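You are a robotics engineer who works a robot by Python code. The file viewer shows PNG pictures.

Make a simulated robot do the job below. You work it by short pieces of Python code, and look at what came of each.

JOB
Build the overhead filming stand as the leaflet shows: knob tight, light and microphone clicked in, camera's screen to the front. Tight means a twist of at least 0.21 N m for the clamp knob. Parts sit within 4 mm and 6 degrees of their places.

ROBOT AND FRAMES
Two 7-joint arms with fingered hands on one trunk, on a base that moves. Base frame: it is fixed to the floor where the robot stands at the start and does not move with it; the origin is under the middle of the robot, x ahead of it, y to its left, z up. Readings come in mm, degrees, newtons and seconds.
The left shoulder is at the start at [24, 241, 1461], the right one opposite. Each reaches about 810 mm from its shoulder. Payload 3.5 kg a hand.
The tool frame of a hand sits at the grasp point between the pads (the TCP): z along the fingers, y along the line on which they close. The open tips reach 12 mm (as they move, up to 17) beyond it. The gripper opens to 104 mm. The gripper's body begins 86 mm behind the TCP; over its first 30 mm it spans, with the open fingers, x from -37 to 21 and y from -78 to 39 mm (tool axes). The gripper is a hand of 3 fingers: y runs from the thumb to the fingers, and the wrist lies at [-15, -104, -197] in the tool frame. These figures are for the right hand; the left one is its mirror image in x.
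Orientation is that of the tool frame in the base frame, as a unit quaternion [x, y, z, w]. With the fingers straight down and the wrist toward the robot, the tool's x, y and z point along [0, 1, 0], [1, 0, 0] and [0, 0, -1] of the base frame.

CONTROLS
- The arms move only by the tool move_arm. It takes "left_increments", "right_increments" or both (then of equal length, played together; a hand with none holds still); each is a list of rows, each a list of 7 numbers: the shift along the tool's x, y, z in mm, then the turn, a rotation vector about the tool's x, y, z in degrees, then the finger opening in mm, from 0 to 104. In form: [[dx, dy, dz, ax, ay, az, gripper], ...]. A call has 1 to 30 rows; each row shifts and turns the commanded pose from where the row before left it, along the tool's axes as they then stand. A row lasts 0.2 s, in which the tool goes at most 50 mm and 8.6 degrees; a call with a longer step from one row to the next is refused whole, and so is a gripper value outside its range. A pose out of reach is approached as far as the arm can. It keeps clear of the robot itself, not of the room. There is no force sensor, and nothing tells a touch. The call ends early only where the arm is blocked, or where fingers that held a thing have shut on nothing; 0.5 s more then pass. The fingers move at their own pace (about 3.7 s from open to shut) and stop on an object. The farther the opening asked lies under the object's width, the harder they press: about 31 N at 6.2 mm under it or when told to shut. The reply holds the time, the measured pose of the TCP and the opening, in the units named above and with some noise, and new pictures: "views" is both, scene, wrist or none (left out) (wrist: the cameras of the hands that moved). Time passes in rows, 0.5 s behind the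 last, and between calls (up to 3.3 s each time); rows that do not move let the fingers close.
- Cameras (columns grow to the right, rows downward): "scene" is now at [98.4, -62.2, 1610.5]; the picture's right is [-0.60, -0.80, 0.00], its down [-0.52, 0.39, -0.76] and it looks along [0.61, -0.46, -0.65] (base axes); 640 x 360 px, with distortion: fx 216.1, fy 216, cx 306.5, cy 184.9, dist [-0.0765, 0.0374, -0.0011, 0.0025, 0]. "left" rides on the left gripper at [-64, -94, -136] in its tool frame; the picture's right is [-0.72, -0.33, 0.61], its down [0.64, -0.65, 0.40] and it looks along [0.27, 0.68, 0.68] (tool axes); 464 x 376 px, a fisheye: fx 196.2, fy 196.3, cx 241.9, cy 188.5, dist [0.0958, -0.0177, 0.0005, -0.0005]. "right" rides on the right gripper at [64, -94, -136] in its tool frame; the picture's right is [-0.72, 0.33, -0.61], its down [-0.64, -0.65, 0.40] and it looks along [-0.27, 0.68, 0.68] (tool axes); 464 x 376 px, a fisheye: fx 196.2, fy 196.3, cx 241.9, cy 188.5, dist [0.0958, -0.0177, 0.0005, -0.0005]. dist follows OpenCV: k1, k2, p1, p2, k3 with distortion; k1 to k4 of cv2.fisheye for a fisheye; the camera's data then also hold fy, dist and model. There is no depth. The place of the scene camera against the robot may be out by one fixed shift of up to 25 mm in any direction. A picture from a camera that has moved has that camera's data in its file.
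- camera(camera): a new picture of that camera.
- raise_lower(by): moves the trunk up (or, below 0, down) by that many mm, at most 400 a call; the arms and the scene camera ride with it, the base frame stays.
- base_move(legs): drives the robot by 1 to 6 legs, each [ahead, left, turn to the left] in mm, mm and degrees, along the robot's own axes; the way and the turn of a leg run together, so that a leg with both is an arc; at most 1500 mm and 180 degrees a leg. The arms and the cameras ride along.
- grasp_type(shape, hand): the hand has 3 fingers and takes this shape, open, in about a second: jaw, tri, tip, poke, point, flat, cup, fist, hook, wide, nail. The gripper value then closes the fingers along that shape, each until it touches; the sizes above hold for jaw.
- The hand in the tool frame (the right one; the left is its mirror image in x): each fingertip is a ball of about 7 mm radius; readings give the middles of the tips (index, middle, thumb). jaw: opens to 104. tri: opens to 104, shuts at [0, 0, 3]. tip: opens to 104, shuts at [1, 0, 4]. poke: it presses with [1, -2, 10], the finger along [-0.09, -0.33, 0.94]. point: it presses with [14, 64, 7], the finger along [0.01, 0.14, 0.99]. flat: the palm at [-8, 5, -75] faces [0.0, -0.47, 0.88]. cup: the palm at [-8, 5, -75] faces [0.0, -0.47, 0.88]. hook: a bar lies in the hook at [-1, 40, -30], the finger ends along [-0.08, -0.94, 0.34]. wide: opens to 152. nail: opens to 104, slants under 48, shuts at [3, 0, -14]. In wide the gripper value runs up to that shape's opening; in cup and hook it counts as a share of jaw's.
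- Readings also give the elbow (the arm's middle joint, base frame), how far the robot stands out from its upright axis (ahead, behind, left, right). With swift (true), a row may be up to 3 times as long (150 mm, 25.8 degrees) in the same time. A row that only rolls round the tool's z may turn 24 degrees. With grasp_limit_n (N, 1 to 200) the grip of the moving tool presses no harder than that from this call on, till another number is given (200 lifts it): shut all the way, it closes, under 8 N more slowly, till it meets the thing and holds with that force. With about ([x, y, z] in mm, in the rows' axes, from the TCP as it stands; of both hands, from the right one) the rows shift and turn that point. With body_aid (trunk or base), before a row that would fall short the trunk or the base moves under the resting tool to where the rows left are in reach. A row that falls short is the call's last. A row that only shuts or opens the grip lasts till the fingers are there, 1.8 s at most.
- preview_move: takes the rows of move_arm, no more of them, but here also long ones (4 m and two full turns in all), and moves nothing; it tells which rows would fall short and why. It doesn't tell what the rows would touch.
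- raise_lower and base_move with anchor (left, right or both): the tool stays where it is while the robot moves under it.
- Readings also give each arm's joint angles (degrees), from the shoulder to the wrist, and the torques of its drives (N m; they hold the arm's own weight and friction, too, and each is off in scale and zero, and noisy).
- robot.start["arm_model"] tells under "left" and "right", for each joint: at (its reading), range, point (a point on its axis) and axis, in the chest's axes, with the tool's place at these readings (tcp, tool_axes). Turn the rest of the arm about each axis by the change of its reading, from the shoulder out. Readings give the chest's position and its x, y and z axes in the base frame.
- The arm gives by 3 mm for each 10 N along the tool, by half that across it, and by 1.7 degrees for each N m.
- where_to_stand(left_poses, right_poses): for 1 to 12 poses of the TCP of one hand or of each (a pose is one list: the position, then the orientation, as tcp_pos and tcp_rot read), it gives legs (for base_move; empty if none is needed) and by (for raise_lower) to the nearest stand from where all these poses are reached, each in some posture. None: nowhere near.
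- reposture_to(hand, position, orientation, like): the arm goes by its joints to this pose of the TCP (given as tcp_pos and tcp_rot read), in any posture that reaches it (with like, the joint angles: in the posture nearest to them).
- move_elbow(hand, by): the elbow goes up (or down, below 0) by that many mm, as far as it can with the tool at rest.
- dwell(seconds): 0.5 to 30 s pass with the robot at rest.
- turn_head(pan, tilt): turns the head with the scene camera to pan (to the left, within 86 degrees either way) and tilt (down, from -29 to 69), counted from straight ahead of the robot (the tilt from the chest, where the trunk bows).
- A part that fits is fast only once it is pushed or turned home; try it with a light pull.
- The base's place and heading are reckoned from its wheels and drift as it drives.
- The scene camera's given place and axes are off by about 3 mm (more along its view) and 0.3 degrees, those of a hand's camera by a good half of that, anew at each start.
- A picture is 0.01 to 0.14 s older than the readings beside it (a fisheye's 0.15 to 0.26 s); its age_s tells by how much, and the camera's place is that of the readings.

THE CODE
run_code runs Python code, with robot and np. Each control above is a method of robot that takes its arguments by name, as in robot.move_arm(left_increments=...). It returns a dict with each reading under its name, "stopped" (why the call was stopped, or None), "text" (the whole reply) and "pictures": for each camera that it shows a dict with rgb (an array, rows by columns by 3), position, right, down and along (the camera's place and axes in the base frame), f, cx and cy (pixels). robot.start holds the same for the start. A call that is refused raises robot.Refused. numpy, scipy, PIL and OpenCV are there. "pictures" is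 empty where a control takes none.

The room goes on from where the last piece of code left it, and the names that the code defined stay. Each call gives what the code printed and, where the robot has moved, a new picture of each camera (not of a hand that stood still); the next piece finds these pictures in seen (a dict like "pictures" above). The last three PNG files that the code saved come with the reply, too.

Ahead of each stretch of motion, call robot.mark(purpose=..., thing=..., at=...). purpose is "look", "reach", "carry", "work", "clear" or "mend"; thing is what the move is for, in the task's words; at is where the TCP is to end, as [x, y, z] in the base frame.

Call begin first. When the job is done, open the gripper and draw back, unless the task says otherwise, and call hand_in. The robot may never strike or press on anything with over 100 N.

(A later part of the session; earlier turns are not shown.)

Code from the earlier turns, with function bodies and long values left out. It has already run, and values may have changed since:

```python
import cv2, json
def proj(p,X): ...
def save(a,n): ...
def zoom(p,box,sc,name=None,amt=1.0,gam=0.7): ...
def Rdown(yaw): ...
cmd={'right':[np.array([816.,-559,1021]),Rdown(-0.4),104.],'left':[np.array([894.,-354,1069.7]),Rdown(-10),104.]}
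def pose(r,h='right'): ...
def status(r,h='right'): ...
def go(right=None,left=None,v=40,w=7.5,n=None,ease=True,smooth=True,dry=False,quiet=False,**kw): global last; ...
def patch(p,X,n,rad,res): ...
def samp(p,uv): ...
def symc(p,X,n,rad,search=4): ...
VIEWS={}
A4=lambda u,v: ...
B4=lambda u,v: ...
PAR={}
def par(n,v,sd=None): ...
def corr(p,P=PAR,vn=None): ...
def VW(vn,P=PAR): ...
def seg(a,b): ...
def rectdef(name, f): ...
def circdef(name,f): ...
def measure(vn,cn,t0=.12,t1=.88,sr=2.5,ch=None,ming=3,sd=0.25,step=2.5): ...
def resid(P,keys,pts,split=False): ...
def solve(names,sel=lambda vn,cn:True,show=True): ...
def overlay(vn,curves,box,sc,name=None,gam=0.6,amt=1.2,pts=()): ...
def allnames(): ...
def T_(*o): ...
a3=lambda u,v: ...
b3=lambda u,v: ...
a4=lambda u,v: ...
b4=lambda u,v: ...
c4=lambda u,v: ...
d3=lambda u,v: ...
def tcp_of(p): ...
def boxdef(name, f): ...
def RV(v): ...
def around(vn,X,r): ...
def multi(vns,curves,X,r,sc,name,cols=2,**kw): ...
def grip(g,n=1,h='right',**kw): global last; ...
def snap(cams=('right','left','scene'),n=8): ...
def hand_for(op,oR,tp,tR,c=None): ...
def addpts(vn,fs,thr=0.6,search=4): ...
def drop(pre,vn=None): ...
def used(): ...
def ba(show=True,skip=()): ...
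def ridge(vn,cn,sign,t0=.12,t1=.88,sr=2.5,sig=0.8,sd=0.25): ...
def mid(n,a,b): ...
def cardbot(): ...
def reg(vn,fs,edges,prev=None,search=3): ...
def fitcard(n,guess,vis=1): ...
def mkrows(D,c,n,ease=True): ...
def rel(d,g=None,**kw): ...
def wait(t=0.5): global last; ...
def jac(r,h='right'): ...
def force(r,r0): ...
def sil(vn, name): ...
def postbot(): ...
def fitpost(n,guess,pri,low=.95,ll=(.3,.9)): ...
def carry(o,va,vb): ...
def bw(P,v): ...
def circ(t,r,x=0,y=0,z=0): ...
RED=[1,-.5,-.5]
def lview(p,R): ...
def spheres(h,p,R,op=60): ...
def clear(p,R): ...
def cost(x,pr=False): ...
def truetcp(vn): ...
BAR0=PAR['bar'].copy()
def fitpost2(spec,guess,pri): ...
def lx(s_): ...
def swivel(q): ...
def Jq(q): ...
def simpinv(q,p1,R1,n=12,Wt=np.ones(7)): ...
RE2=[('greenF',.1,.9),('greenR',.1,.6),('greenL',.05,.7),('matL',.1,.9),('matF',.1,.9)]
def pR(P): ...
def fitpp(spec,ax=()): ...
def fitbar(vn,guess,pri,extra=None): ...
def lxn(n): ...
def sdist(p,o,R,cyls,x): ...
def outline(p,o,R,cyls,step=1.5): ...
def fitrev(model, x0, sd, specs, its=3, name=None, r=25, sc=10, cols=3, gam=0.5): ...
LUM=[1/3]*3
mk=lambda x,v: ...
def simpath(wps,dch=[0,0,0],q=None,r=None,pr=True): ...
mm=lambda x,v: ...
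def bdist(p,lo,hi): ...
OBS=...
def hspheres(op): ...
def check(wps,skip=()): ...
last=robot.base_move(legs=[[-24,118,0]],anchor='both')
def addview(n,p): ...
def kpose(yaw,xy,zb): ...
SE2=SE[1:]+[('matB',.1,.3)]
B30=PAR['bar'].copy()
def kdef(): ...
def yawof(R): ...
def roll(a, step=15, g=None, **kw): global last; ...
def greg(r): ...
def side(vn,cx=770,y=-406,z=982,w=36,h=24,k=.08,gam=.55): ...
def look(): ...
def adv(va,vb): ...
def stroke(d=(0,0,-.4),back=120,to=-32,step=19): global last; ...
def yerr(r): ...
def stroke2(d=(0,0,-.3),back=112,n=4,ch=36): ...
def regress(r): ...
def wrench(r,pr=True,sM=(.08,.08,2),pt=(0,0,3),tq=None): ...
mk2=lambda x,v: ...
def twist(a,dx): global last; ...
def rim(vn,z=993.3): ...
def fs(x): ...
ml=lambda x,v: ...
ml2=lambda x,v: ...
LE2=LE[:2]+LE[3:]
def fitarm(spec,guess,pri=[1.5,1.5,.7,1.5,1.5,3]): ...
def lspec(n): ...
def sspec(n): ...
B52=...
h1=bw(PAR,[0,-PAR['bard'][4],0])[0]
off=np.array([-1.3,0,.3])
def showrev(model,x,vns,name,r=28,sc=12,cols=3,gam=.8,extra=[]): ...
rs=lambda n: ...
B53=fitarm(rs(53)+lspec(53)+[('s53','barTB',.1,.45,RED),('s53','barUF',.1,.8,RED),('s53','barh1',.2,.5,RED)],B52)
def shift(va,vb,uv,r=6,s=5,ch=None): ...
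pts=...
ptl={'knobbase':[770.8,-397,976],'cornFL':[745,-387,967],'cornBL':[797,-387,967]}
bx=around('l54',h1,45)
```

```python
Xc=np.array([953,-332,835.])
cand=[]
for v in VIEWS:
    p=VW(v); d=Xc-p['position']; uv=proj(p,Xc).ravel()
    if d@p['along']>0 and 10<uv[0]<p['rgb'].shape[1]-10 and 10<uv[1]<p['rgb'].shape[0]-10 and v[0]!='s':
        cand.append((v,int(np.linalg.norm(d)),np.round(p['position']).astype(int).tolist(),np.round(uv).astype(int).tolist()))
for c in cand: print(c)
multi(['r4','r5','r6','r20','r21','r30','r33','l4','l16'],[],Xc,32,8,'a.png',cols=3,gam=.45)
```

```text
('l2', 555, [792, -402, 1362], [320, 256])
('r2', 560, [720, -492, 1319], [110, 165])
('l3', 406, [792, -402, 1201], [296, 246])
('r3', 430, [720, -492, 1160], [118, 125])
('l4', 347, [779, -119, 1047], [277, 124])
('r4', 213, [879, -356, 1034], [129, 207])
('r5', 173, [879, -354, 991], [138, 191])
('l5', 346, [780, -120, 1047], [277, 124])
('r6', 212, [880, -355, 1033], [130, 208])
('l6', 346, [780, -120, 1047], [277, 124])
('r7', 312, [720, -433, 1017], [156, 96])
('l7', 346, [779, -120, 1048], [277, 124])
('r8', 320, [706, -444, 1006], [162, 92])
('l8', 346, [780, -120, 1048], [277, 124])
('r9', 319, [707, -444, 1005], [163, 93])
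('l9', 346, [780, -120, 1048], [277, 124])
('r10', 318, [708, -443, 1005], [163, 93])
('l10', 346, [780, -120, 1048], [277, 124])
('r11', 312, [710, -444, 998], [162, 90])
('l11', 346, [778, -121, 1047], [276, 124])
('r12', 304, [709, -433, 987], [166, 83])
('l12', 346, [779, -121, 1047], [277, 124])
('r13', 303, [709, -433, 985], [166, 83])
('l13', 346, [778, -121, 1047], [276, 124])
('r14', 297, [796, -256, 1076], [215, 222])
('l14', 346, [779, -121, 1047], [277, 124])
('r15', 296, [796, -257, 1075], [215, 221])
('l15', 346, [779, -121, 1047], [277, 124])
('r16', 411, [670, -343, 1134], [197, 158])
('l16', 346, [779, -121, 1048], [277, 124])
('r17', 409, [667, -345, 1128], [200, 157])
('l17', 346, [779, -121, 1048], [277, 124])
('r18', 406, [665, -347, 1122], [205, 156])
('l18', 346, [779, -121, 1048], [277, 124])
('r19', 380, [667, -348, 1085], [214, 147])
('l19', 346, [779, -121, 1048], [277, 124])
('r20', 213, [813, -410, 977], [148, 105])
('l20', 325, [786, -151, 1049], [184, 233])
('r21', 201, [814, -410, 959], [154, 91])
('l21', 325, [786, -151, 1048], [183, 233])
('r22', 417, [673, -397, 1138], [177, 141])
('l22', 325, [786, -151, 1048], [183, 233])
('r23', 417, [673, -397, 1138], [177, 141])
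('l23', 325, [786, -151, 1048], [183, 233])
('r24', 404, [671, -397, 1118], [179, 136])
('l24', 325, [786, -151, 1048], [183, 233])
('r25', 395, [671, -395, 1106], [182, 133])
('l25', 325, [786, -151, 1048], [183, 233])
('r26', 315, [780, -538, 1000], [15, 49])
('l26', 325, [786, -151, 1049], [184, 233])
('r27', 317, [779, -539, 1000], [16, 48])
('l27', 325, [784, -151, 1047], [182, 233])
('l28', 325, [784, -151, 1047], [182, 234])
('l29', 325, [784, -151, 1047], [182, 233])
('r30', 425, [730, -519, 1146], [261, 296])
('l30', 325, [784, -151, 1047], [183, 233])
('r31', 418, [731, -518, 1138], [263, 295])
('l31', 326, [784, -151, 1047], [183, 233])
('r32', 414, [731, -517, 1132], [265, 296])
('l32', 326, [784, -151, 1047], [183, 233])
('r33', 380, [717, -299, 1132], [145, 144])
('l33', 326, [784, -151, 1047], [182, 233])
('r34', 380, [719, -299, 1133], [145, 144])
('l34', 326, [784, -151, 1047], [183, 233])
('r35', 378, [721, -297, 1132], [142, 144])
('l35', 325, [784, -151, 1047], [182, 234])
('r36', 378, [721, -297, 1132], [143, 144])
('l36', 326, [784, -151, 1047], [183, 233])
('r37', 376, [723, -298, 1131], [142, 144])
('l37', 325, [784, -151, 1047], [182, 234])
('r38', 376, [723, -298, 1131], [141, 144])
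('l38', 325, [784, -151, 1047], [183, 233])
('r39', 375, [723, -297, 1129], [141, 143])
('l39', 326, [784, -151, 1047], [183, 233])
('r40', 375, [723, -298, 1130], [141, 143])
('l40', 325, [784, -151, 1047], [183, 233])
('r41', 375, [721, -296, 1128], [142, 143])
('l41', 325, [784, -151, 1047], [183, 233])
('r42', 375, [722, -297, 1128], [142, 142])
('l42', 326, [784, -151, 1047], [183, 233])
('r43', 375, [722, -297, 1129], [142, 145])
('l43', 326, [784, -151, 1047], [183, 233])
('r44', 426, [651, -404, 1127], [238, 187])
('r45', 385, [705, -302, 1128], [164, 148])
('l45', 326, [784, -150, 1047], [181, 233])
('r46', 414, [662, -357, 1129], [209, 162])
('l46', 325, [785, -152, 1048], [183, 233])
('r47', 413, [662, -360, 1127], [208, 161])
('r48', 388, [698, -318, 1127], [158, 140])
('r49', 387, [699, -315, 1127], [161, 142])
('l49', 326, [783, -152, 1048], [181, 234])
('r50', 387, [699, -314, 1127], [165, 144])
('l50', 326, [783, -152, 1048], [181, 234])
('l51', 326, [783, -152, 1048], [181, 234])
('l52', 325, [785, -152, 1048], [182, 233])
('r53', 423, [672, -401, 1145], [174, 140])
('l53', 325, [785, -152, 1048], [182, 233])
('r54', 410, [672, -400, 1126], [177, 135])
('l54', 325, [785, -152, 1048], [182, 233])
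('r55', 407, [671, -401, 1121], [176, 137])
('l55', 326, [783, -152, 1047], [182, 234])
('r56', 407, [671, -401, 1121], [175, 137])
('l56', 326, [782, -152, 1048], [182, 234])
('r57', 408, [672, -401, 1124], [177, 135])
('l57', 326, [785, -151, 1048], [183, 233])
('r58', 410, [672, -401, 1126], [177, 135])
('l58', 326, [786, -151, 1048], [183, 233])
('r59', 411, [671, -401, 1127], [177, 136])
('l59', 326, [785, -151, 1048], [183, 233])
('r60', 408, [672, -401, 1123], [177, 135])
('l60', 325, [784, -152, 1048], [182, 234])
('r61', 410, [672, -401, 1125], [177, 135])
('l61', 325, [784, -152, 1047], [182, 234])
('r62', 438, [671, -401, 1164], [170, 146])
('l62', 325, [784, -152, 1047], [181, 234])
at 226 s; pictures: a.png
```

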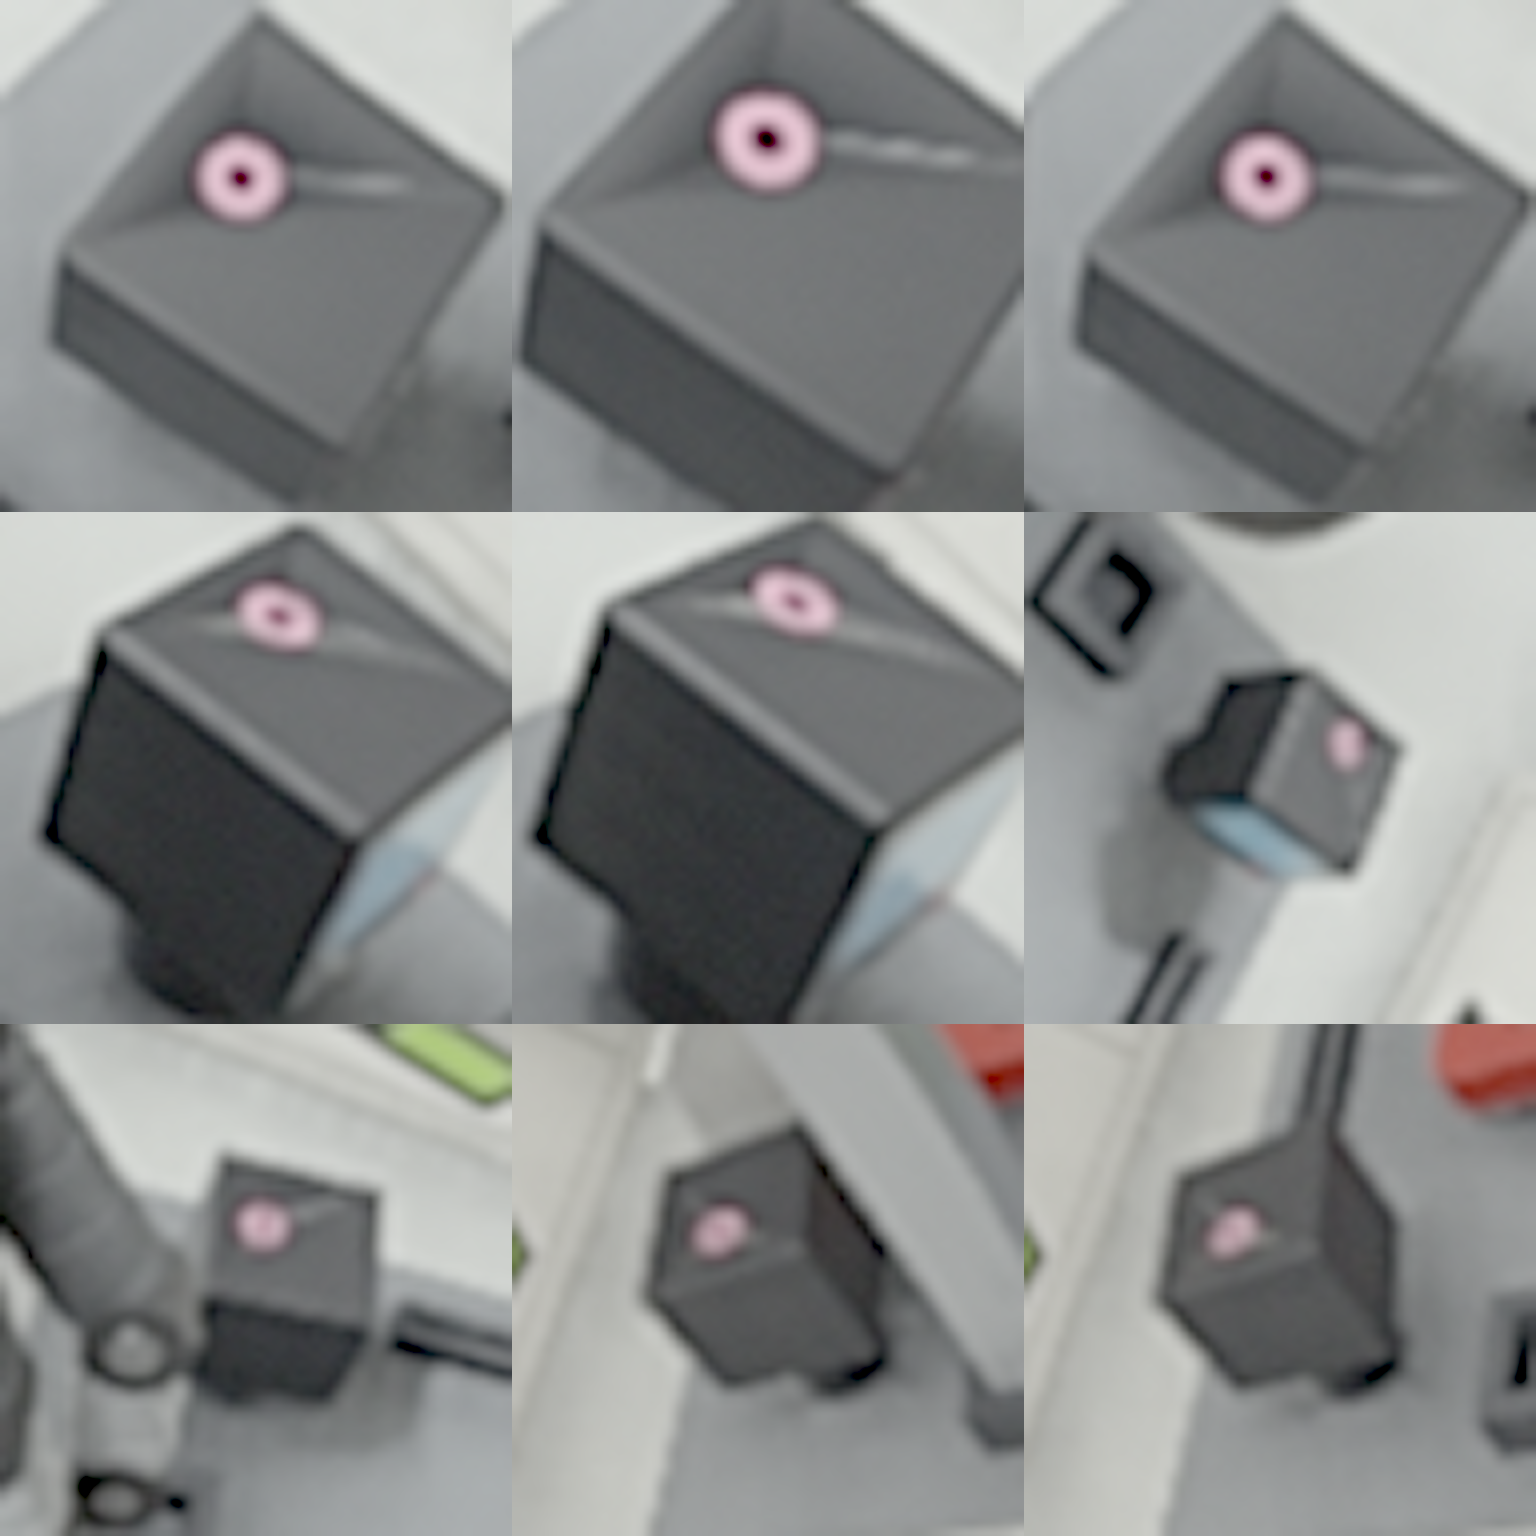

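```python
par('cam',[951.5,-335,857.5,0,0,92],[5,5,5,.01,.01,8]); par('camd',[20,17.5,34],[3,3,8])
boxdef('cmb',lambda P:(P['cam'][:3],RV(P['cam'][3:]),P['camd'][0],P['camd'][1],P['camd'][2]))
Xc=np.array([952,-335,842.])
vs=['r4','r5','r6','r20','r21','r30','r14','l62','l16']
multi(vs,['cmb'],Xc,42,6,'a.png',cols=3,gam=.45)
```

```text
at 226 s; pictures: a.png
```

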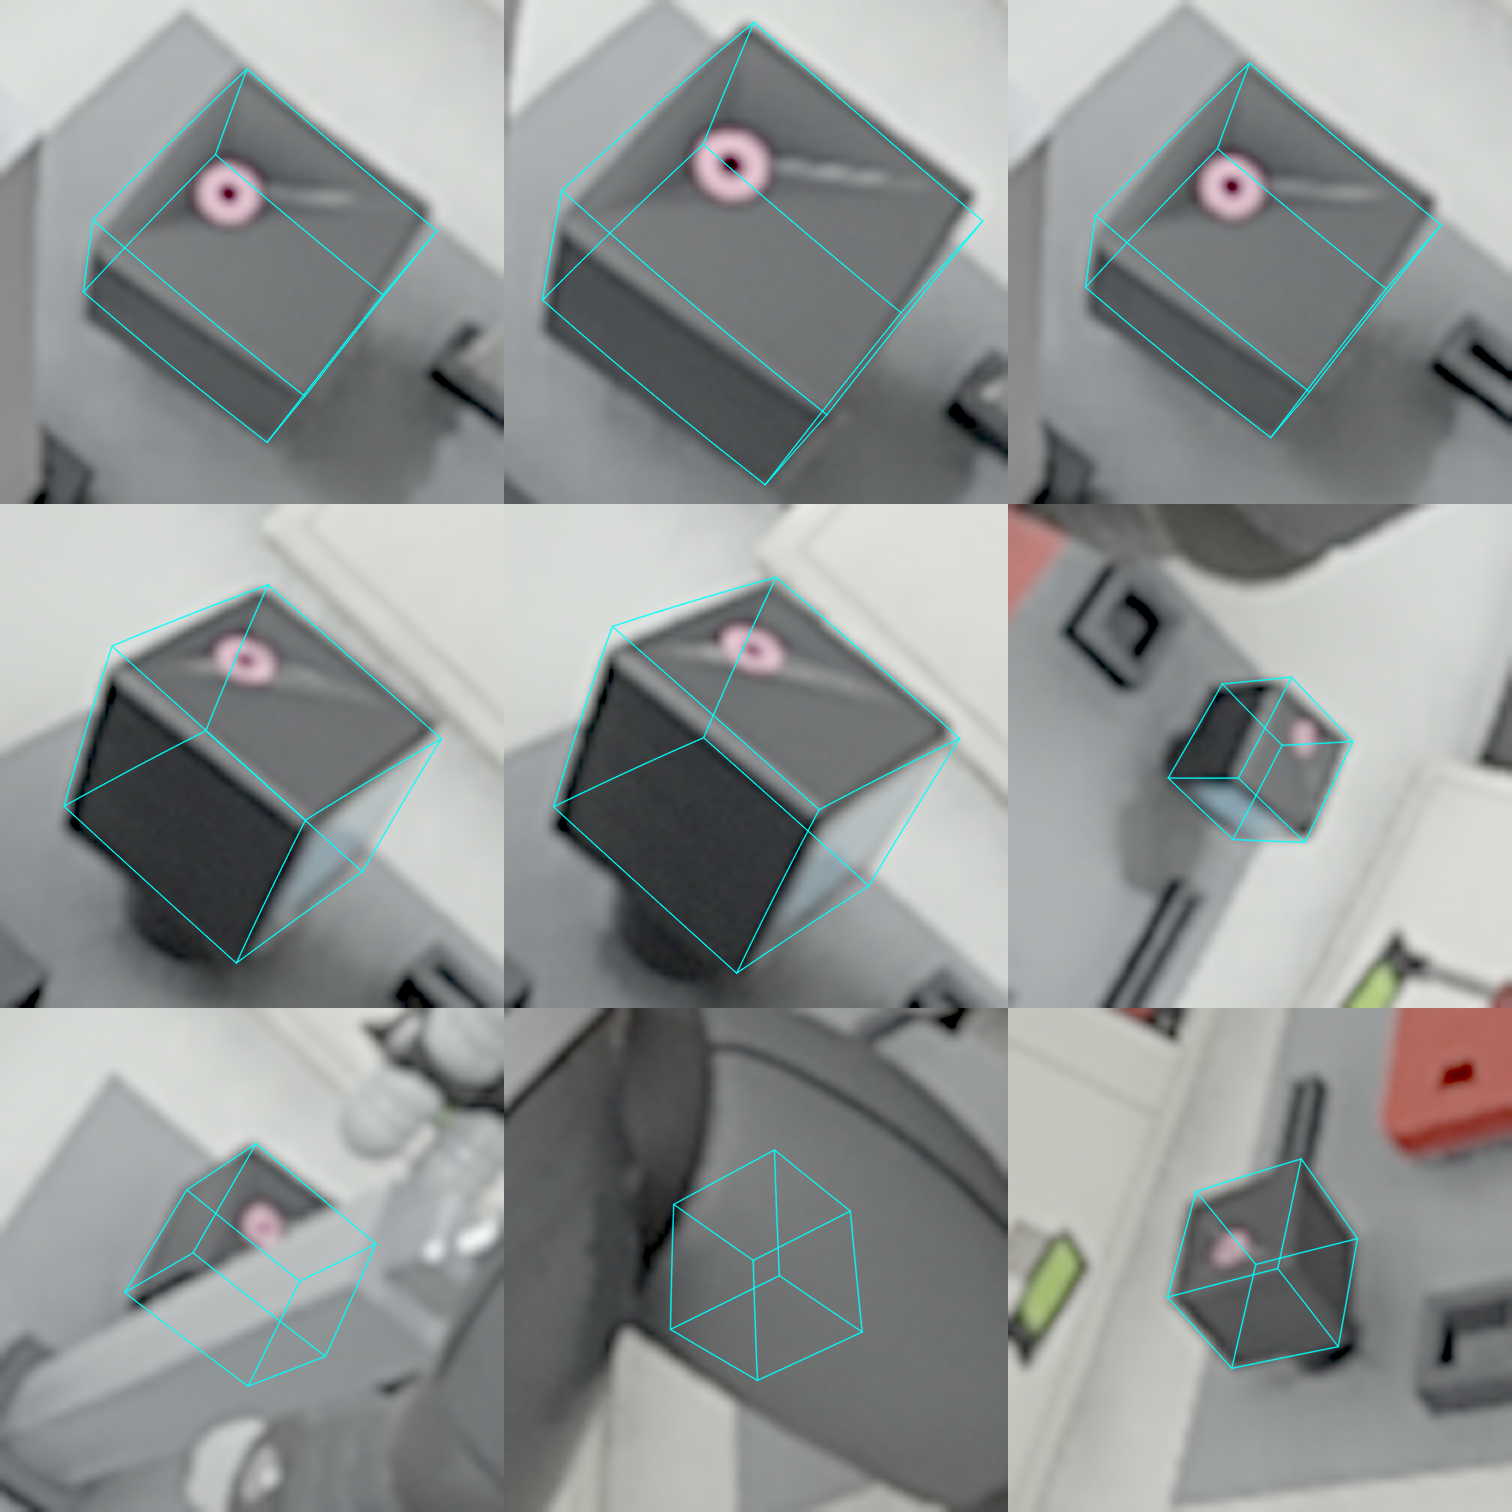

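```python
PAR['cam'][:]=[950.5,-335.5,856,0,0,96]; PAR['camd'][:]=[19.5,19,33]
spec=[]
for v in('r4','r5','r6'): spec+=[(v,'cmbTB',.15,.85),(v,'cmbTR',.15,.85),(v,'cmbTF',.55,.9),(v,'cmbUL',.35,.9),(v,'cmbVBL',.2,.8)]
for v in('r20','r21'): spec+=[(v,'cmbTB',.15,.85),(v,'cmbTR',.15,.85),(v,'cmbTF',.2,.8),(v,'cmbUL',.7,.92),(v,'cmbVBL',.15,.85),(v,'cmbVFL',.15,.85)]
spec+=[('r30','cmbTB',.2,.8),('r30','cmbTR',.2,.8),('r30','cmbVBL',.2,.8),('l16','cmbTF',.35,.85),('l16','cmbTR',.2,.8),('l16','cmbVBR',.2,.8),('l16','cmbVFL',.3,.8),('l16','cmbUB',.6,.85),('r33','cmbTR',.2,.8),('r33','cmbTF',.2,.8),('r33','cmbTB',.4,.85),('r62','cmbTR',.2,.8),('r62','cmbTB',.2,.8),('r62','cmbVBL',.2,.8)]
for it in range(3):
    for v,c,a,b in spec: measure(v,c,a,b,sr=3 if it==0 else 1.5)
    solve(['cam','camd'],lambda v,c:c.startswith('cmb'),show=it==2)
vs=['r4','r5','r33','r20','r21','r30','r62','r13','l16']
multi(vs,['cmb'],Xc,42,6,'a.png',cols=3,gam=.45)
print(PAR['p_pink'], RV(PAR['cam'][3:]).T@(PAR['p_pink']-PAR['cam'][:3]), PAR['rim'], PAR['bard'])
```

```text
rms 1.06 bad: {('r20', 'cmbUL'): -0.6, ('r20', 'cmbVBL'): 0.6, ('r21', 'cmbVBL'): 0.6, ('l16', 'cmbVBR'): 0.7, ('r33', 'cmbTB'): 0.7}
rms 1.08 bad: {('r20', 'cmbVBL'): 0.6, ('r21', 'cmbVBL'): 0.6, ('l16', 'cmbVBR'): 0.7, ('r33', 'cmbTB'): 0.6}
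cam [952.09, -335.0, 856.16, 0.0, 0.0, 97.74] +- [0.06, 0.03, 0.08, 0.01, 0.01, 0.11]
camd [19.99, 19.68, 34.42] +- [0.03, 0.05, 0.25]
rms 1.07 bad: {('r20', 'cmbVBL'): 0.6, ('r21', 'cmbVBL'): 0.6, ('l16', 'cmbVBR'): 0.7, ('r33', 'cmbTB'): 0.6}
[ 950.7 -327.   857.5] [8.1 0.3 1.3] [114.   21.   18.5   4.    2.5] [ 26.1  20.  143.4  11.5  58.1 113.7  16.2  14.4   6.3]
at 226 s; pictures: a.png
```

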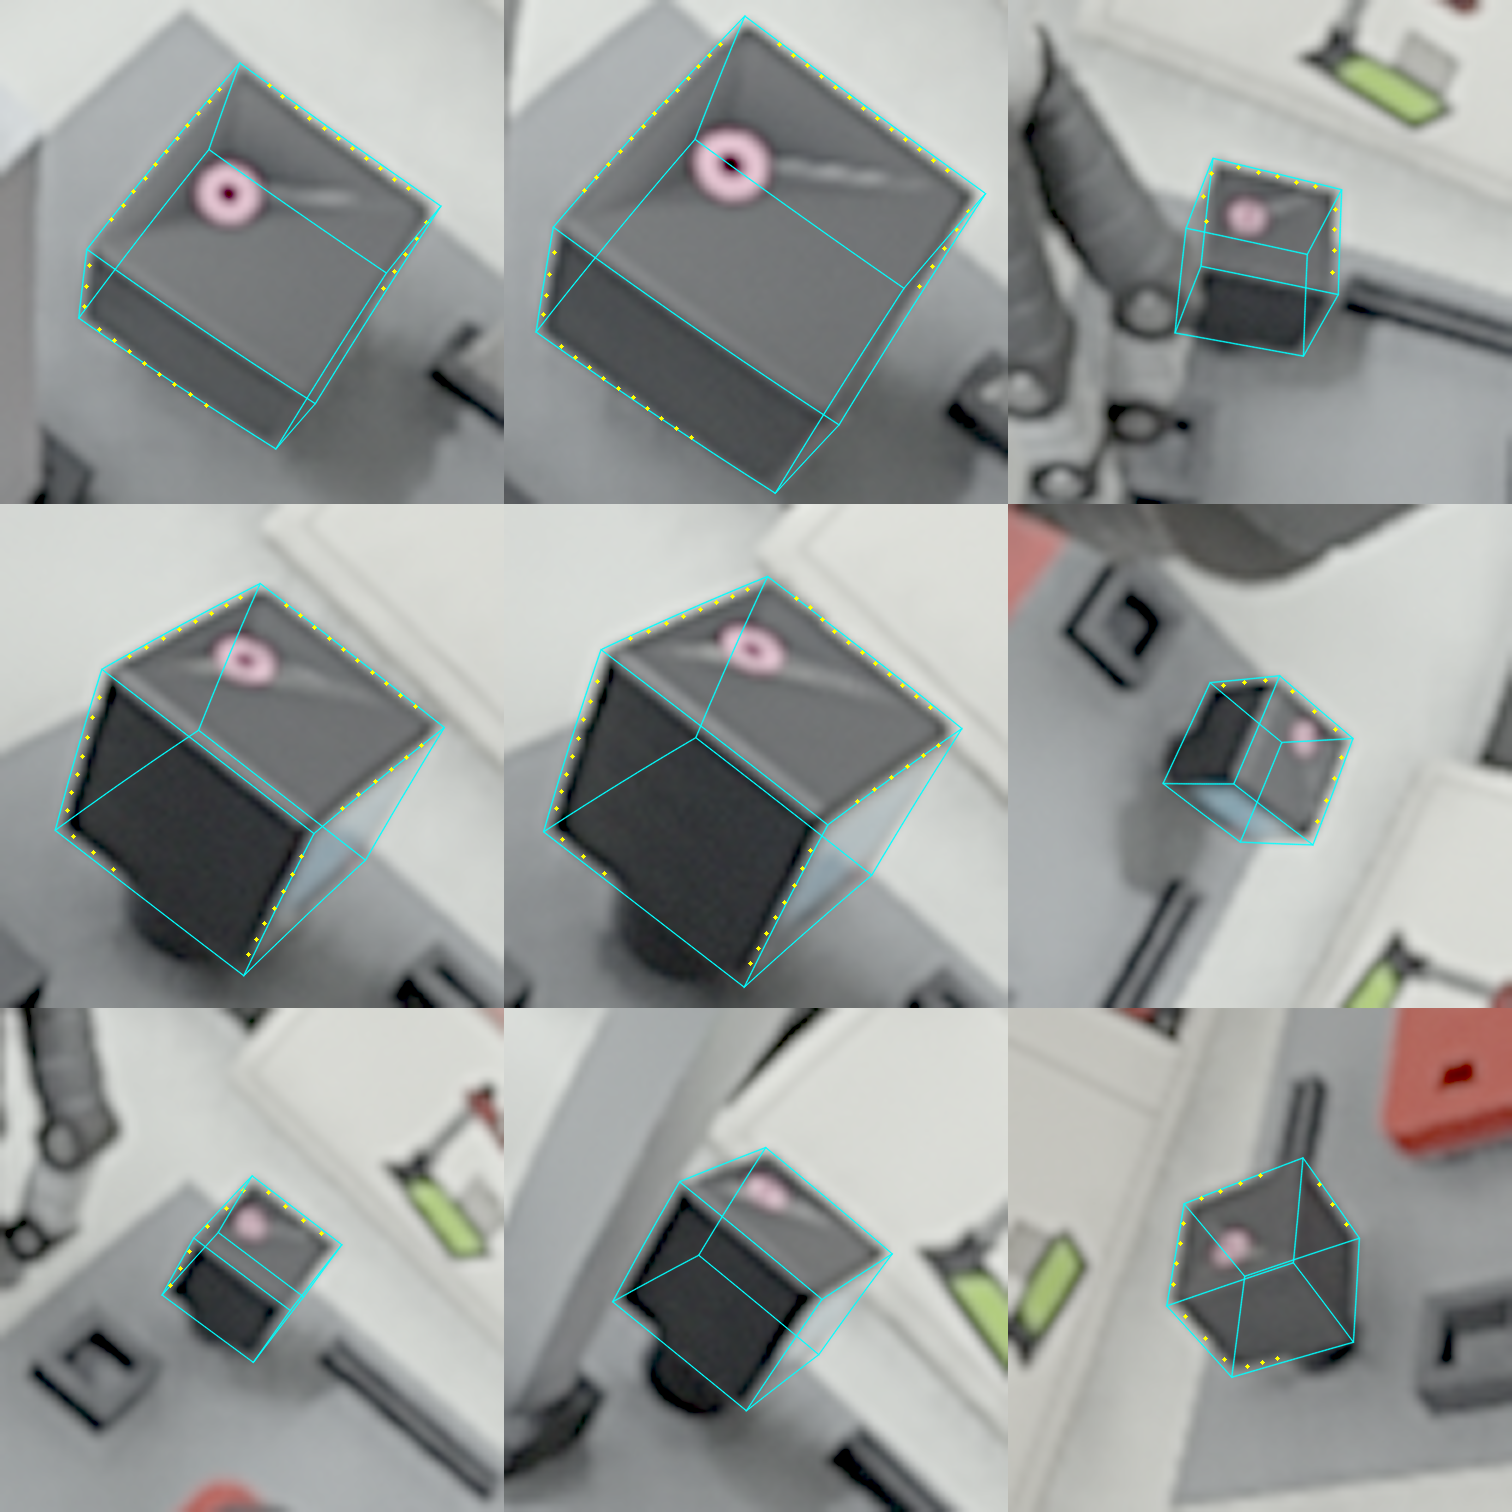

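```python
mb=lambda x,v:(np.array([x[0],x[1],800.3]),np.eye(3),[[(x[2],0.5),(x[2],21)]])
def outbox(vn):
    p=VW(vn); o=PAR['cam'][:3]; R=RV(PAR['cam'][3:]); hx,hy,h=PAR['camd']
    C=np.array([o+R@[sx*hx,sy*hy,-sz*h] for sx in(-1,1) for sy in(-1,1) for sz in(0,1)]); hull=cv2.convexHull(proj(p,C).astype(np.float32))
    return lambda u:np.array([cv2.pointPolygonTest(hull,(float(a),float(b)),True)<-2 for a,b in u])
xb=fitrev(mb,[952,-335,13.5],[3,3,2],[(v,LUM,1,4,outbox(v)) for v in('r20','r21','r13','r12','r8','l16','r30')],name='a.png',r=24,sc=8,cols=4)
hh=[]
for v in ('r3','r4','r6','r20','r21','r22','r25','r30','r33','r50','r62'):
    print(v,np.round(VW(v)['position']))
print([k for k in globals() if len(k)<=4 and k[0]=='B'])
```

```text
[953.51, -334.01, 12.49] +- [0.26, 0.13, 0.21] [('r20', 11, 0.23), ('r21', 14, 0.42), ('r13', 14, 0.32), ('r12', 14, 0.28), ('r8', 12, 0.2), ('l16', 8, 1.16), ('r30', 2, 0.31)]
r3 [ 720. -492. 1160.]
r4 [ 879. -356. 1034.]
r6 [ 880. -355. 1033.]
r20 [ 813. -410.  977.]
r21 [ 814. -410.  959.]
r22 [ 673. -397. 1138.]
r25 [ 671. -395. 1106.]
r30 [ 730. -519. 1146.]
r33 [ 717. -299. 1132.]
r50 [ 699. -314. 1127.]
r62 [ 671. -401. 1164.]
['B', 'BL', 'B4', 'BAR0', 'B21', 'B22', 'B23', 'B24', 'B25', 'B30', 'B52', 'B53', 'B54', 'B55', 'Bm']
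at 226 s; pictures: a.png
```

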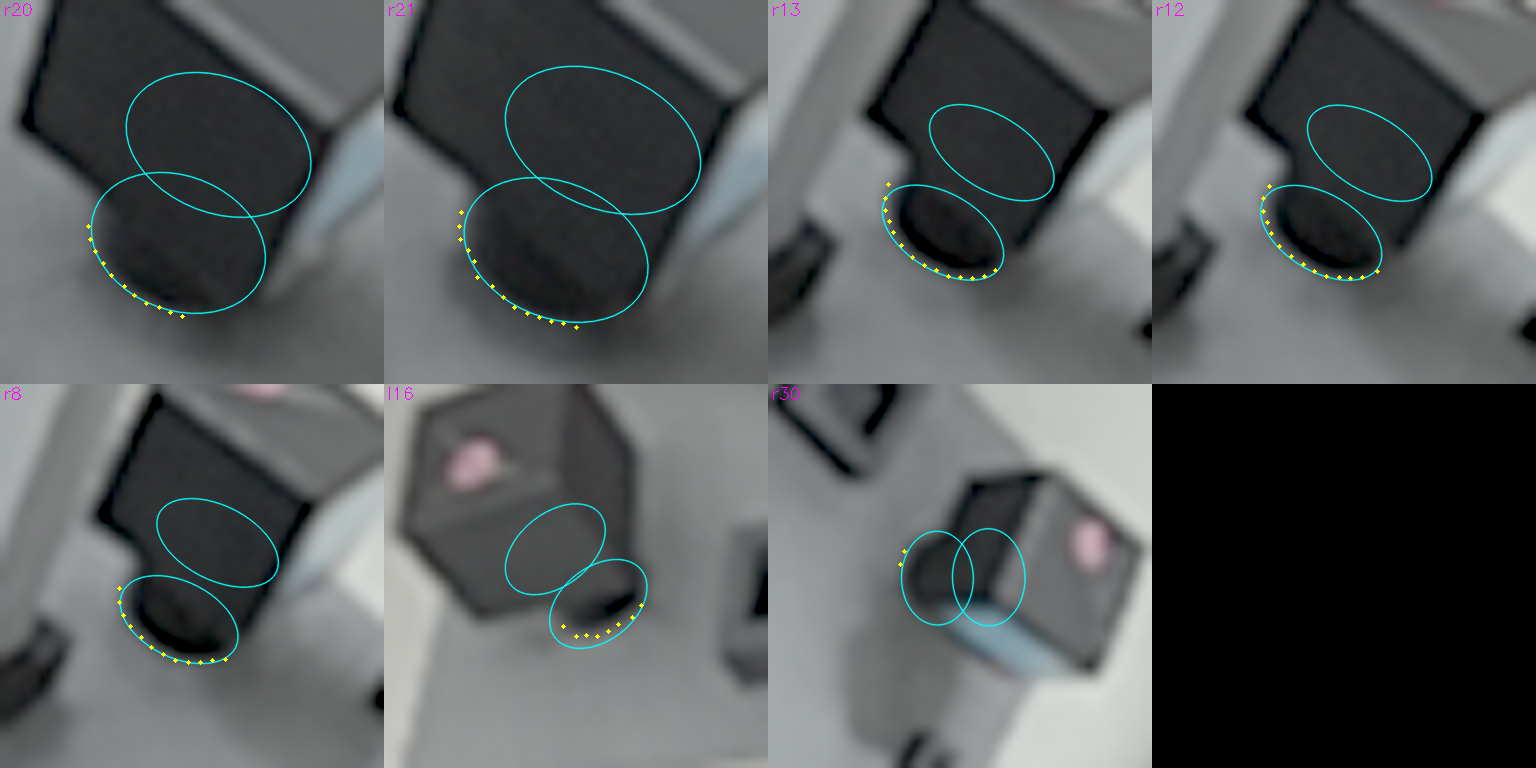

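```python
PAR['v_l62']=PAR['v_l54'].copy()
reg('l62',[],LE2,'l52'); reg('s62',[],SE2[:-1],'s52')
B62=fitarm([('r62','barUF',.05,.3,RED),('r62','barTB',.28,.4,RED),('r62','barUL',.15,.85,RED)]+lspec(62)+[('s62','barTB',.1,.35,RED),('s62','barUF',.1,.8,RED)],(B52+B53)/2,pri=[1.5,1.5,.5,.7,.7,3])
t=[]
for v,Bv in (('r3',B4),('r4',B4),('r30',B30),('r50',B52),('r62',B62),('s52',B52)):
    PAR['bar']=Bv.copy(); X=bw(PAR,[0,-113.7,0]).ravel(); t.append(overlay(v,['barriT','barh2'],around(v,X,32),8,gam=.6))
PAR['bar']=B62.copy()
save(np.vstack([np.hstack(t[:3]),np.hstack(t[3:])]),'a.png')
```

```text
rms 0.33 bad: {}
v_l62 [0.35, 1.53, -0.01, 0.01, -0.03, 0.21] +- [0.86, 0.92, 1.18, 0.15, 0.14, 0.08]
rms 0.34 bad: {}

rms 0.3 bad: {}
v_s62 [-0.94, 1.39, 0.23, -0.02, 0.01, 0.11] +- [1.2, 1.23, 1.35, 0.1, 0.11, 0.09]
rms 0.31 bad: {}
rms 1.58 bad: {('r62', 'barUF'): 0.8, ('l62', 'barTL'): -0.3, ('l62', 'barTB'): -0.6, ('s62', 'barTB'): -0.7, ('s62', 'barUF'): 0.5}
rms 1.24 bad: {('l62', 'barTB'): -0.6, ('s62', 'barUF'): 0.5}
bar [770.9, -406.38, 972.66, 0.84, 0.39, 1.41] +- [0.09, 0.09, 0.1, 0.22, 0.33, 0.17]
rms 1.25 bad: {('l62', 'barTB'): -0.6, ('s62', 'barUF'): 0.5}
h1 [[ 772.3 -464.5  971.8]] h2 [[ 773.7 -520.   971. ]]
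Traceback (most recent call last):
  File "code119", line 6, in <module>
    PAR['bar']=Bv.copy(); X=bw(PAR,[0,-113.7,0]).ravel(); t.append(overlay(v,['barriT','barh2'],around(v,X,32),8,gam=.6))
               ^^^^^^^
AttributeError: 'function' object has no attribute 'copy'
at 226 s; pictures: none, as the robot has not moved
```

```python
t=[]
for v,Bv in (('r3',BAR0),('r4',BAR0),('r30',B30),('r50',B52),('r62',B62),('s52',B52)):
    PAR['bar']=np.array(Bv).copy(); X=bw(PAR,[0,-113.7,0]).ravel(); t.append(overlay(v,['barriT','barh2'],around(v,X,32),8,gam=.6))
PAR['bar']=B62.copy()
save(np.vstack([np.hstack(t[:3]),np.hstack(t[3:])]),'a.png')
t=[]
for v,Bv in (('r3',BAR0),('r7',BAR0),('r14',BAR0),('l3',BAR0),('l16',BAR0),('r20',BAR0)):
    PAR['bar']=np.array(Bv).copy(); X=bw(PAR,[0,-113.7,0]).ravel(); t.append(overlay(v,[],around(v,X,24),10,gam=.6))
PAR['bar']=B62.copy()
save(np.vstack([np.hstack(t[:3]),np.hstack(t[3:])]),'b.png')
print({k:(np.round(v[0]).tolist(),np.round(v[1]).tolist()) for k,v in OBS.items()})
```

```text
{'bar': ([744, -549, 958], [802, -385, 977]), 'stud': ([754, -423, 970], [787, -390, 995]), 'post': ([755, -421, 800], [786, -390, 962]), 'card': ([815, -545, 800], [824, -462, 874]), 'mic': ([748.0, -654.0, 800.0], [772.0, -630.0, 857.0]), 'light': ([917, -650, 800], [960, -606, 834]), 'wall': ([0, -900, 0], [1300, -730, 2000]), 'camera': ([932, -354, 800], [974, -310, 858]), 'lefthand': ([800, -325, 885], [865, -170, 1050])}
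at 226 s; pictures: a.png, b.png
```

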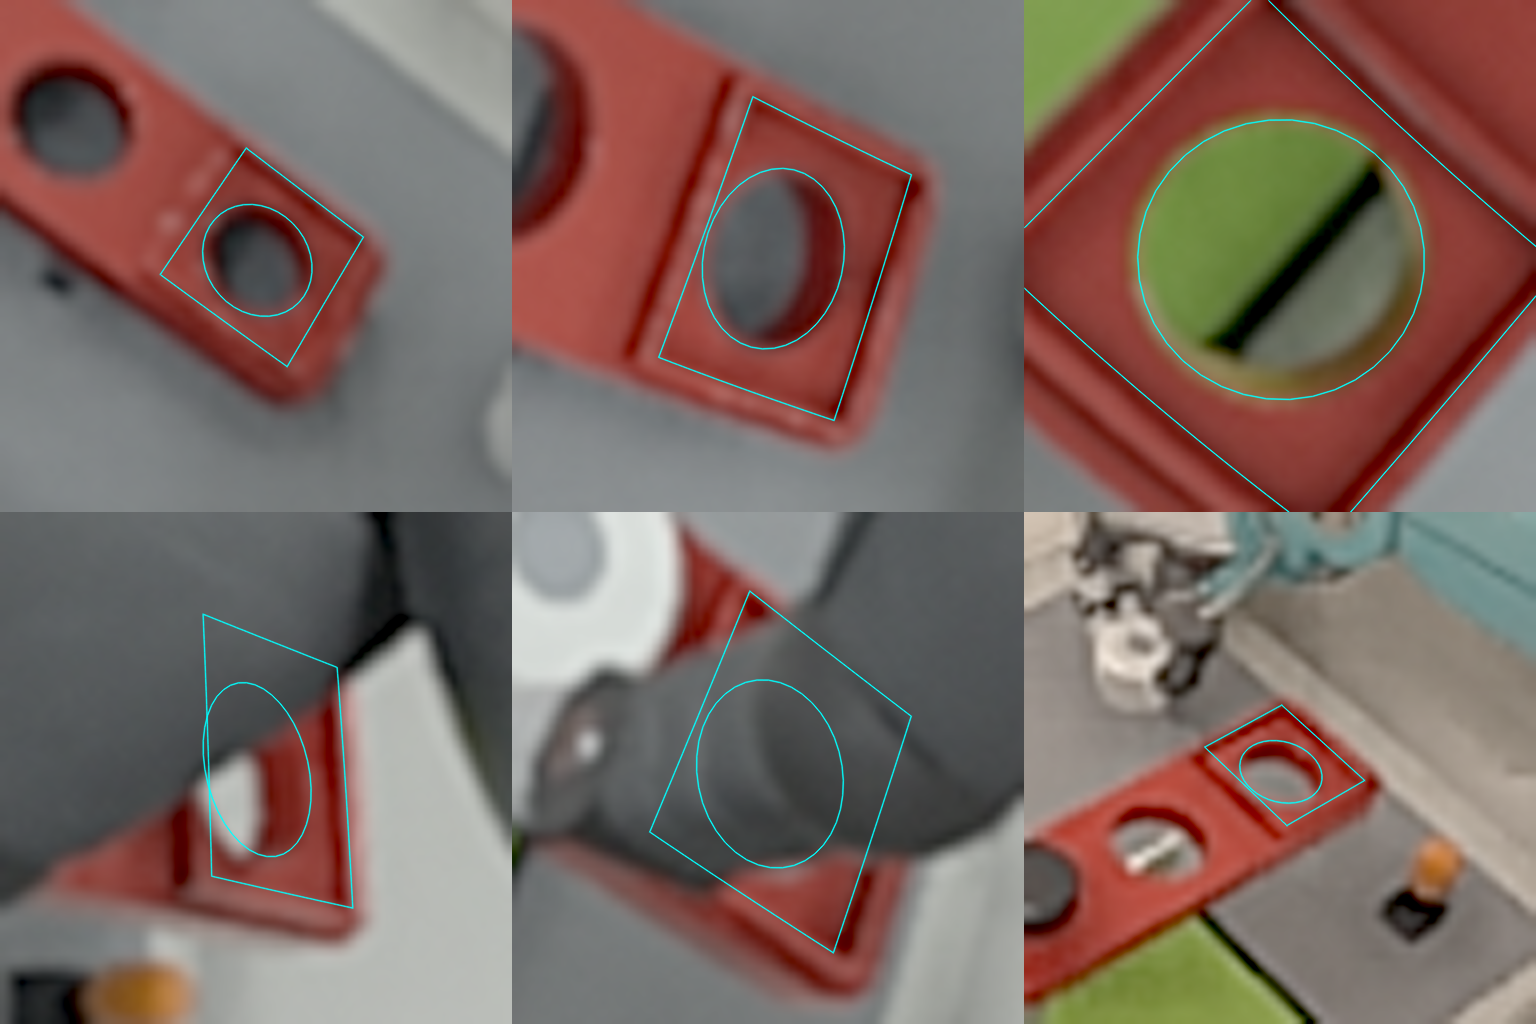

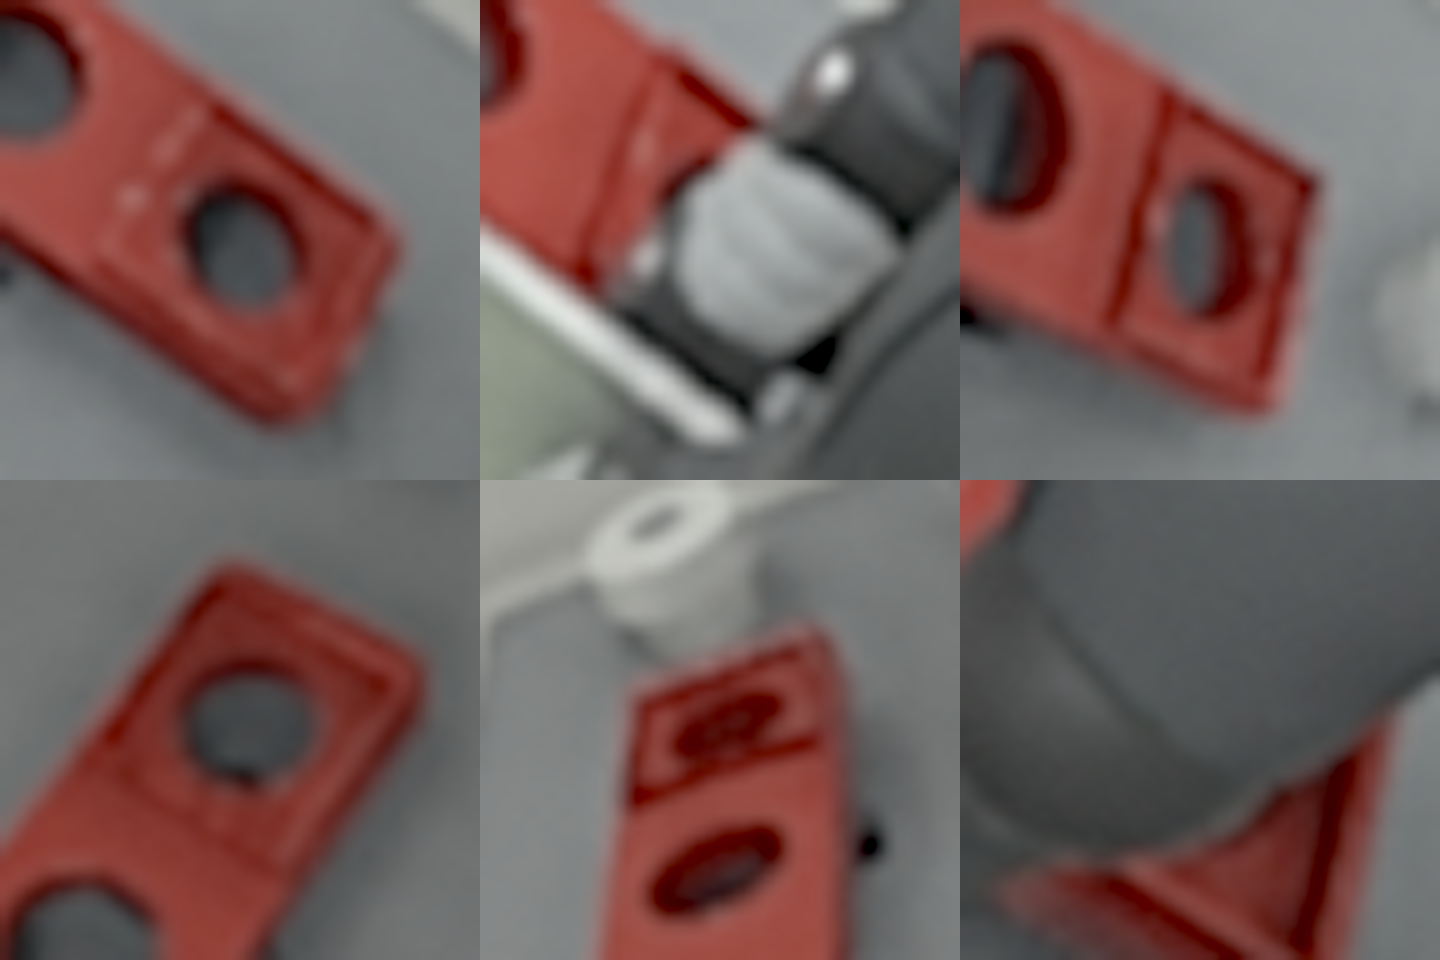

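```python
OBS['light']=(np.array([751,-486,972]),np.array([793,-443,989]))
OBS['camera']=(np.array([931,-356,800]),np.array([973,-314,857]))
CAM0=PAR['cam'].copy()
def Rt(yaw,tilt): return Rdown(yaw)@RV([0,tilt,0])
for tilt in (-14,-18,-22):
    Rg=Rt(97.7,tilt); gc=CAM0[:3]+[0,0,-11]; pg=gc-Rg@np.array([-1.5,0.3,3.3])-off
    print(tilt,'wrist',pg+Rg@[-15,-104,-197],'cam',pg+Rg@[65,-97,-140], np.linalg.norm(pg+Rg@[-15,-104,-197]-[432,-358,1301]))
    Rp=Rt(1.3,tilt); pp=np.array([773.5,-520.2,972+35-11])-Rp@np.array([-1.5,0.3,3.3])-off
    w1=[(np.array([860,-440,1030.]),Rt(45,tilt*.5),62),(np.array([935,-365,955.]),Rt(90,tilt),62),(pg+[0,0,45],Rg,62),(pg,Rg,62)]
    check(w1)
    simpath([('a',w[0],w[1]) for w in w1]+[('up',pg+[0,0,60],Rg),('m',[900,-420,1020],Rt(65,tilt)),('h',pp+[20,0,55],Rt(10,tilt)),('p',pp,Rp)])
print([ (k,np.round(PAR[k])) for k in PAR if k.startswith('p_')])
```

```text
-14 wrist [ 932.3 -443.1 1042.5] cam [ 868.1 -444.7  967.8] 569.5606104843718
clearances (mm, sphere, % of way) {'bar': (38, 2, 0), 'stud': (42, 0, 0), 'light': (27, 2, 3), 'camera': (8, 0, 97), 'lefthand': (27, 10, 72)}
   a [ 48.7  57.6 -46.3 108.4  73.8 -62.7 -18.1] elbow [ 527.2 -621.6 1188.6] sw 69.5
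   a [ 57.   31.6 -53.7  70.7  89.3 -70.3 -81.8] elbow [ 629.4 -533.3 1154.1] sw 60.5
   a [  57.7   19.5  -55.7   49.4   90.4  -70.2 -100.1] elbow [ 660.1 -477.8 1142.9] sw 58.0
   a [  57.    13.7  -55.2   35.5   91.3  -67.6 -110.3] elbow [ 668.6 -449.2 1136.3] sw 56.5
   up [ 58.4  20.9 -55.6  52.7  90.4 -71.1 -97.4] elbow [ 659.  -484.6 1146.7] sw 58.0
   m [ 53.5  49.2 -49.5  96.8  80.5 -63.6 -45.8] elbow [ 566.4 -598.7 1177.8] sw 66.0
   h [ 38.9  76.1 -41.5 130.   48.3 -66.6  28.8] elbow [ 449.5 -653.  1239.2] sw 81.5
   p [ 30.6  74.8 -45.3 131.5  32.9 -67.2  43.5] elbow [ 442.9 -649.2 1222. ] sw 84.5
-18 wrist [ 918.7 -444.9 1039.5] cam [ 859.9 -445.8  960.6] 559.3283025610821
clearances (mm, sphere, % of way) {'bar': (38, 2, 0), 'stud': (42, 0, 0), 'light': (27, 2, 5), 'camera': (8, 0, 97), 'lefthand': (22, 10, 76)}
   a [ 48.4  58.1 -46.7 110.1  71.4 -62.  -17. ] elbow [ 525.  -622.6 1189.1] sw 70.0
   a [ 55.1  34.  -53.7  75.2  88.6 -66.2 -82.2] elbow [ 618.2 -542.4 1150.6] sw 61.5
   a [  55.4   22.5  -55.6   55.5   90.4  -66.3 -100.2] elbow [ 647.3 -490.9 1135.7] sw 58.5
   a [  54.    17.5  -55.2   43.8   91.5  -63.8 -109.4] elbow [ 653.2 -466.4 1125.7] sw 57.0
   up [ 56.1  23.7 -55.6  58.5  90.3 -67.2 -97.6] elbow [ 646.7 -497.1 1140. ] sw 59.0
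   m [ 52.2  50.8 -49.9 100.4  77.1 -60.2 -44.7] elbow [ 557.9 -603.3 1177.7] sw 67.0
   h [ 38.4  74.2 -41.5 131.8  43.1 -70.7  29.3] elbow [ 454.9 -650.7 1230.7] sw 80.0
   p [ 30.3  72.1 -45.5 132.6  28.5 -72.4  42.7] elbow [ 449.  -645.4 1210.1] sw 82.5
-22 wrist [ 905.4 -446.7 1035.6] cam [ 852.1 -446.9  952.8] 549.9187899428521
clearances (mm, sphere, % of way) {'bar': (33, 15, 93), 'stud': (42, 0, 0), 'light': (27, 2, 5), 'camera': (8, 0, 97), 'lefthand': (17, 10, 77)}
   a [ 48.1  58.5 -47.1 111.6  68.9 -61.2 -15.9] elbow [ 522.8 -623.6 1189.6] sw 70.5
   a [ 53.4  36.2 -54.   79.2  87.9 -61.9 -82.8] elbow [ 607.3 -550.6 1147.9] sw 62.5
   a [  53.2   25.1  -55.7   60.5   90.6  -62.2 -100.9] elbow [ 635.4 -501.9 1129.9] sw 59.5
   a [  51.5   20.5  -55.3   49.8   91.9  -59.9 -109.9] elbow [ 639.8 -479.4 1118.1] sw 58.0
   up [ 54.   26.3 -55.7  63.3  90.4 -63.1 -98.4] elbow [ 634.9 -507.8 1134.6] sw 60.0
   m [ 50.9  52.4 -50.5 103.8  73.2 -56.9 -43.3] elbow [ 549.7 -607.3 1177.8] sw 68.5
   h [ 37.6  72.  -41.5 133.4  38.  -74.9  29.2] elbow [ 460.6 -647.7 1220.9] sw 78.5
   p [ 29.8  69.3 -45.6 133.5  24.  -77.4  41.3] elbow [ 455.2 -640.6 1197.2] sw 80.0
[('p_screwB', array([ 810., -392.,  813.])), ('p_screwF', array([ 730., -395.,  813.])), ('p_pink', array([ 951., -327.,  857.])), ('p_sq', array([ 911., -420.,  822.])), ('p_lring', array([1063., -557.,  844.])), ('p_lor', array([1064., -594.,  849.])), ('p_light', array([ 938., -627.,  833.]))]
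at 226 s; pictures: none, as the robot has not moved
```

```python
tilt=-15
Rg=Rt(97.7,tilt); gc=CAM0[:3]+[0,0,-11]; pg=gc-Rg@np.array([-1.5,0.3,3.3])-off
w1=[(np.array([865,-445,1025.]),Rt(45,tilt*.5),64),(np.array([945,-375,955.]),Rt(88,tilt),64),(pg+[0,0,45],Rg,64),(pg,Rg,64)]
check(w1)
robot.mark(purpose="reach",thing="camera",at=np.round(pg).tolist())
go(right=w1,v=36,w=8); wait(); snap()
```

```text
clearances (mm, sphere, % of way) {'bar': (37, 2, 25), 'stud': (42, 0, 0), 'light': (25, 2, 21), 'camera': (9, 0, 97), 'lefthand': (35, 10, 99)}
r t 229.8 stop None pos [ 949.2 -335.3  847.7] err [-1.9  0.3  0. ] rot err [0.2, -0.3, -0.27] open 64.1
   tips [[5.5, 38.5, 4.6], [-11.0, 37.9, 4.0], [-0.7, -39.4, 3.4]] elbow [657.2, -458.2, 1129.9] q [54.6, 15.7, -52.9, 41.0, 88.9, -67.0, -108.3] tq [14.35, 0.74, 2.93, 2.71, 0.53, 0.1, 0.07] chest [454.7, -116.7, 1302.3]
r t 230.3 stop None pos [ 949.4 -335.7  848. ] err [-1.7 -0.1  0.3] rot err [-0.13, -0.21, -0.43] open 64.1
   tips [[5.5, 38.5, 4.6], [-11.0, 37.9, 4.0], [-0.7, -39.4, 3.4]] elbow [657.2, -458.2, 1129.9] q [54.6, 15.8, -53.0, 41.2, 88.8, -66.9, -108.0] tq [13.72, 0.96, 3.07, 2.76, 0.61, 0.04, 0.05] chest [454.7, -116.7, 1302.3]
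view 63 tcp from camera [ 950.9 -336.2  849.3] minus cmd [-0.3 -0.6  1.7] [0.03, -0.2, -0.39]
at 230 s; pictures: scene, right
```

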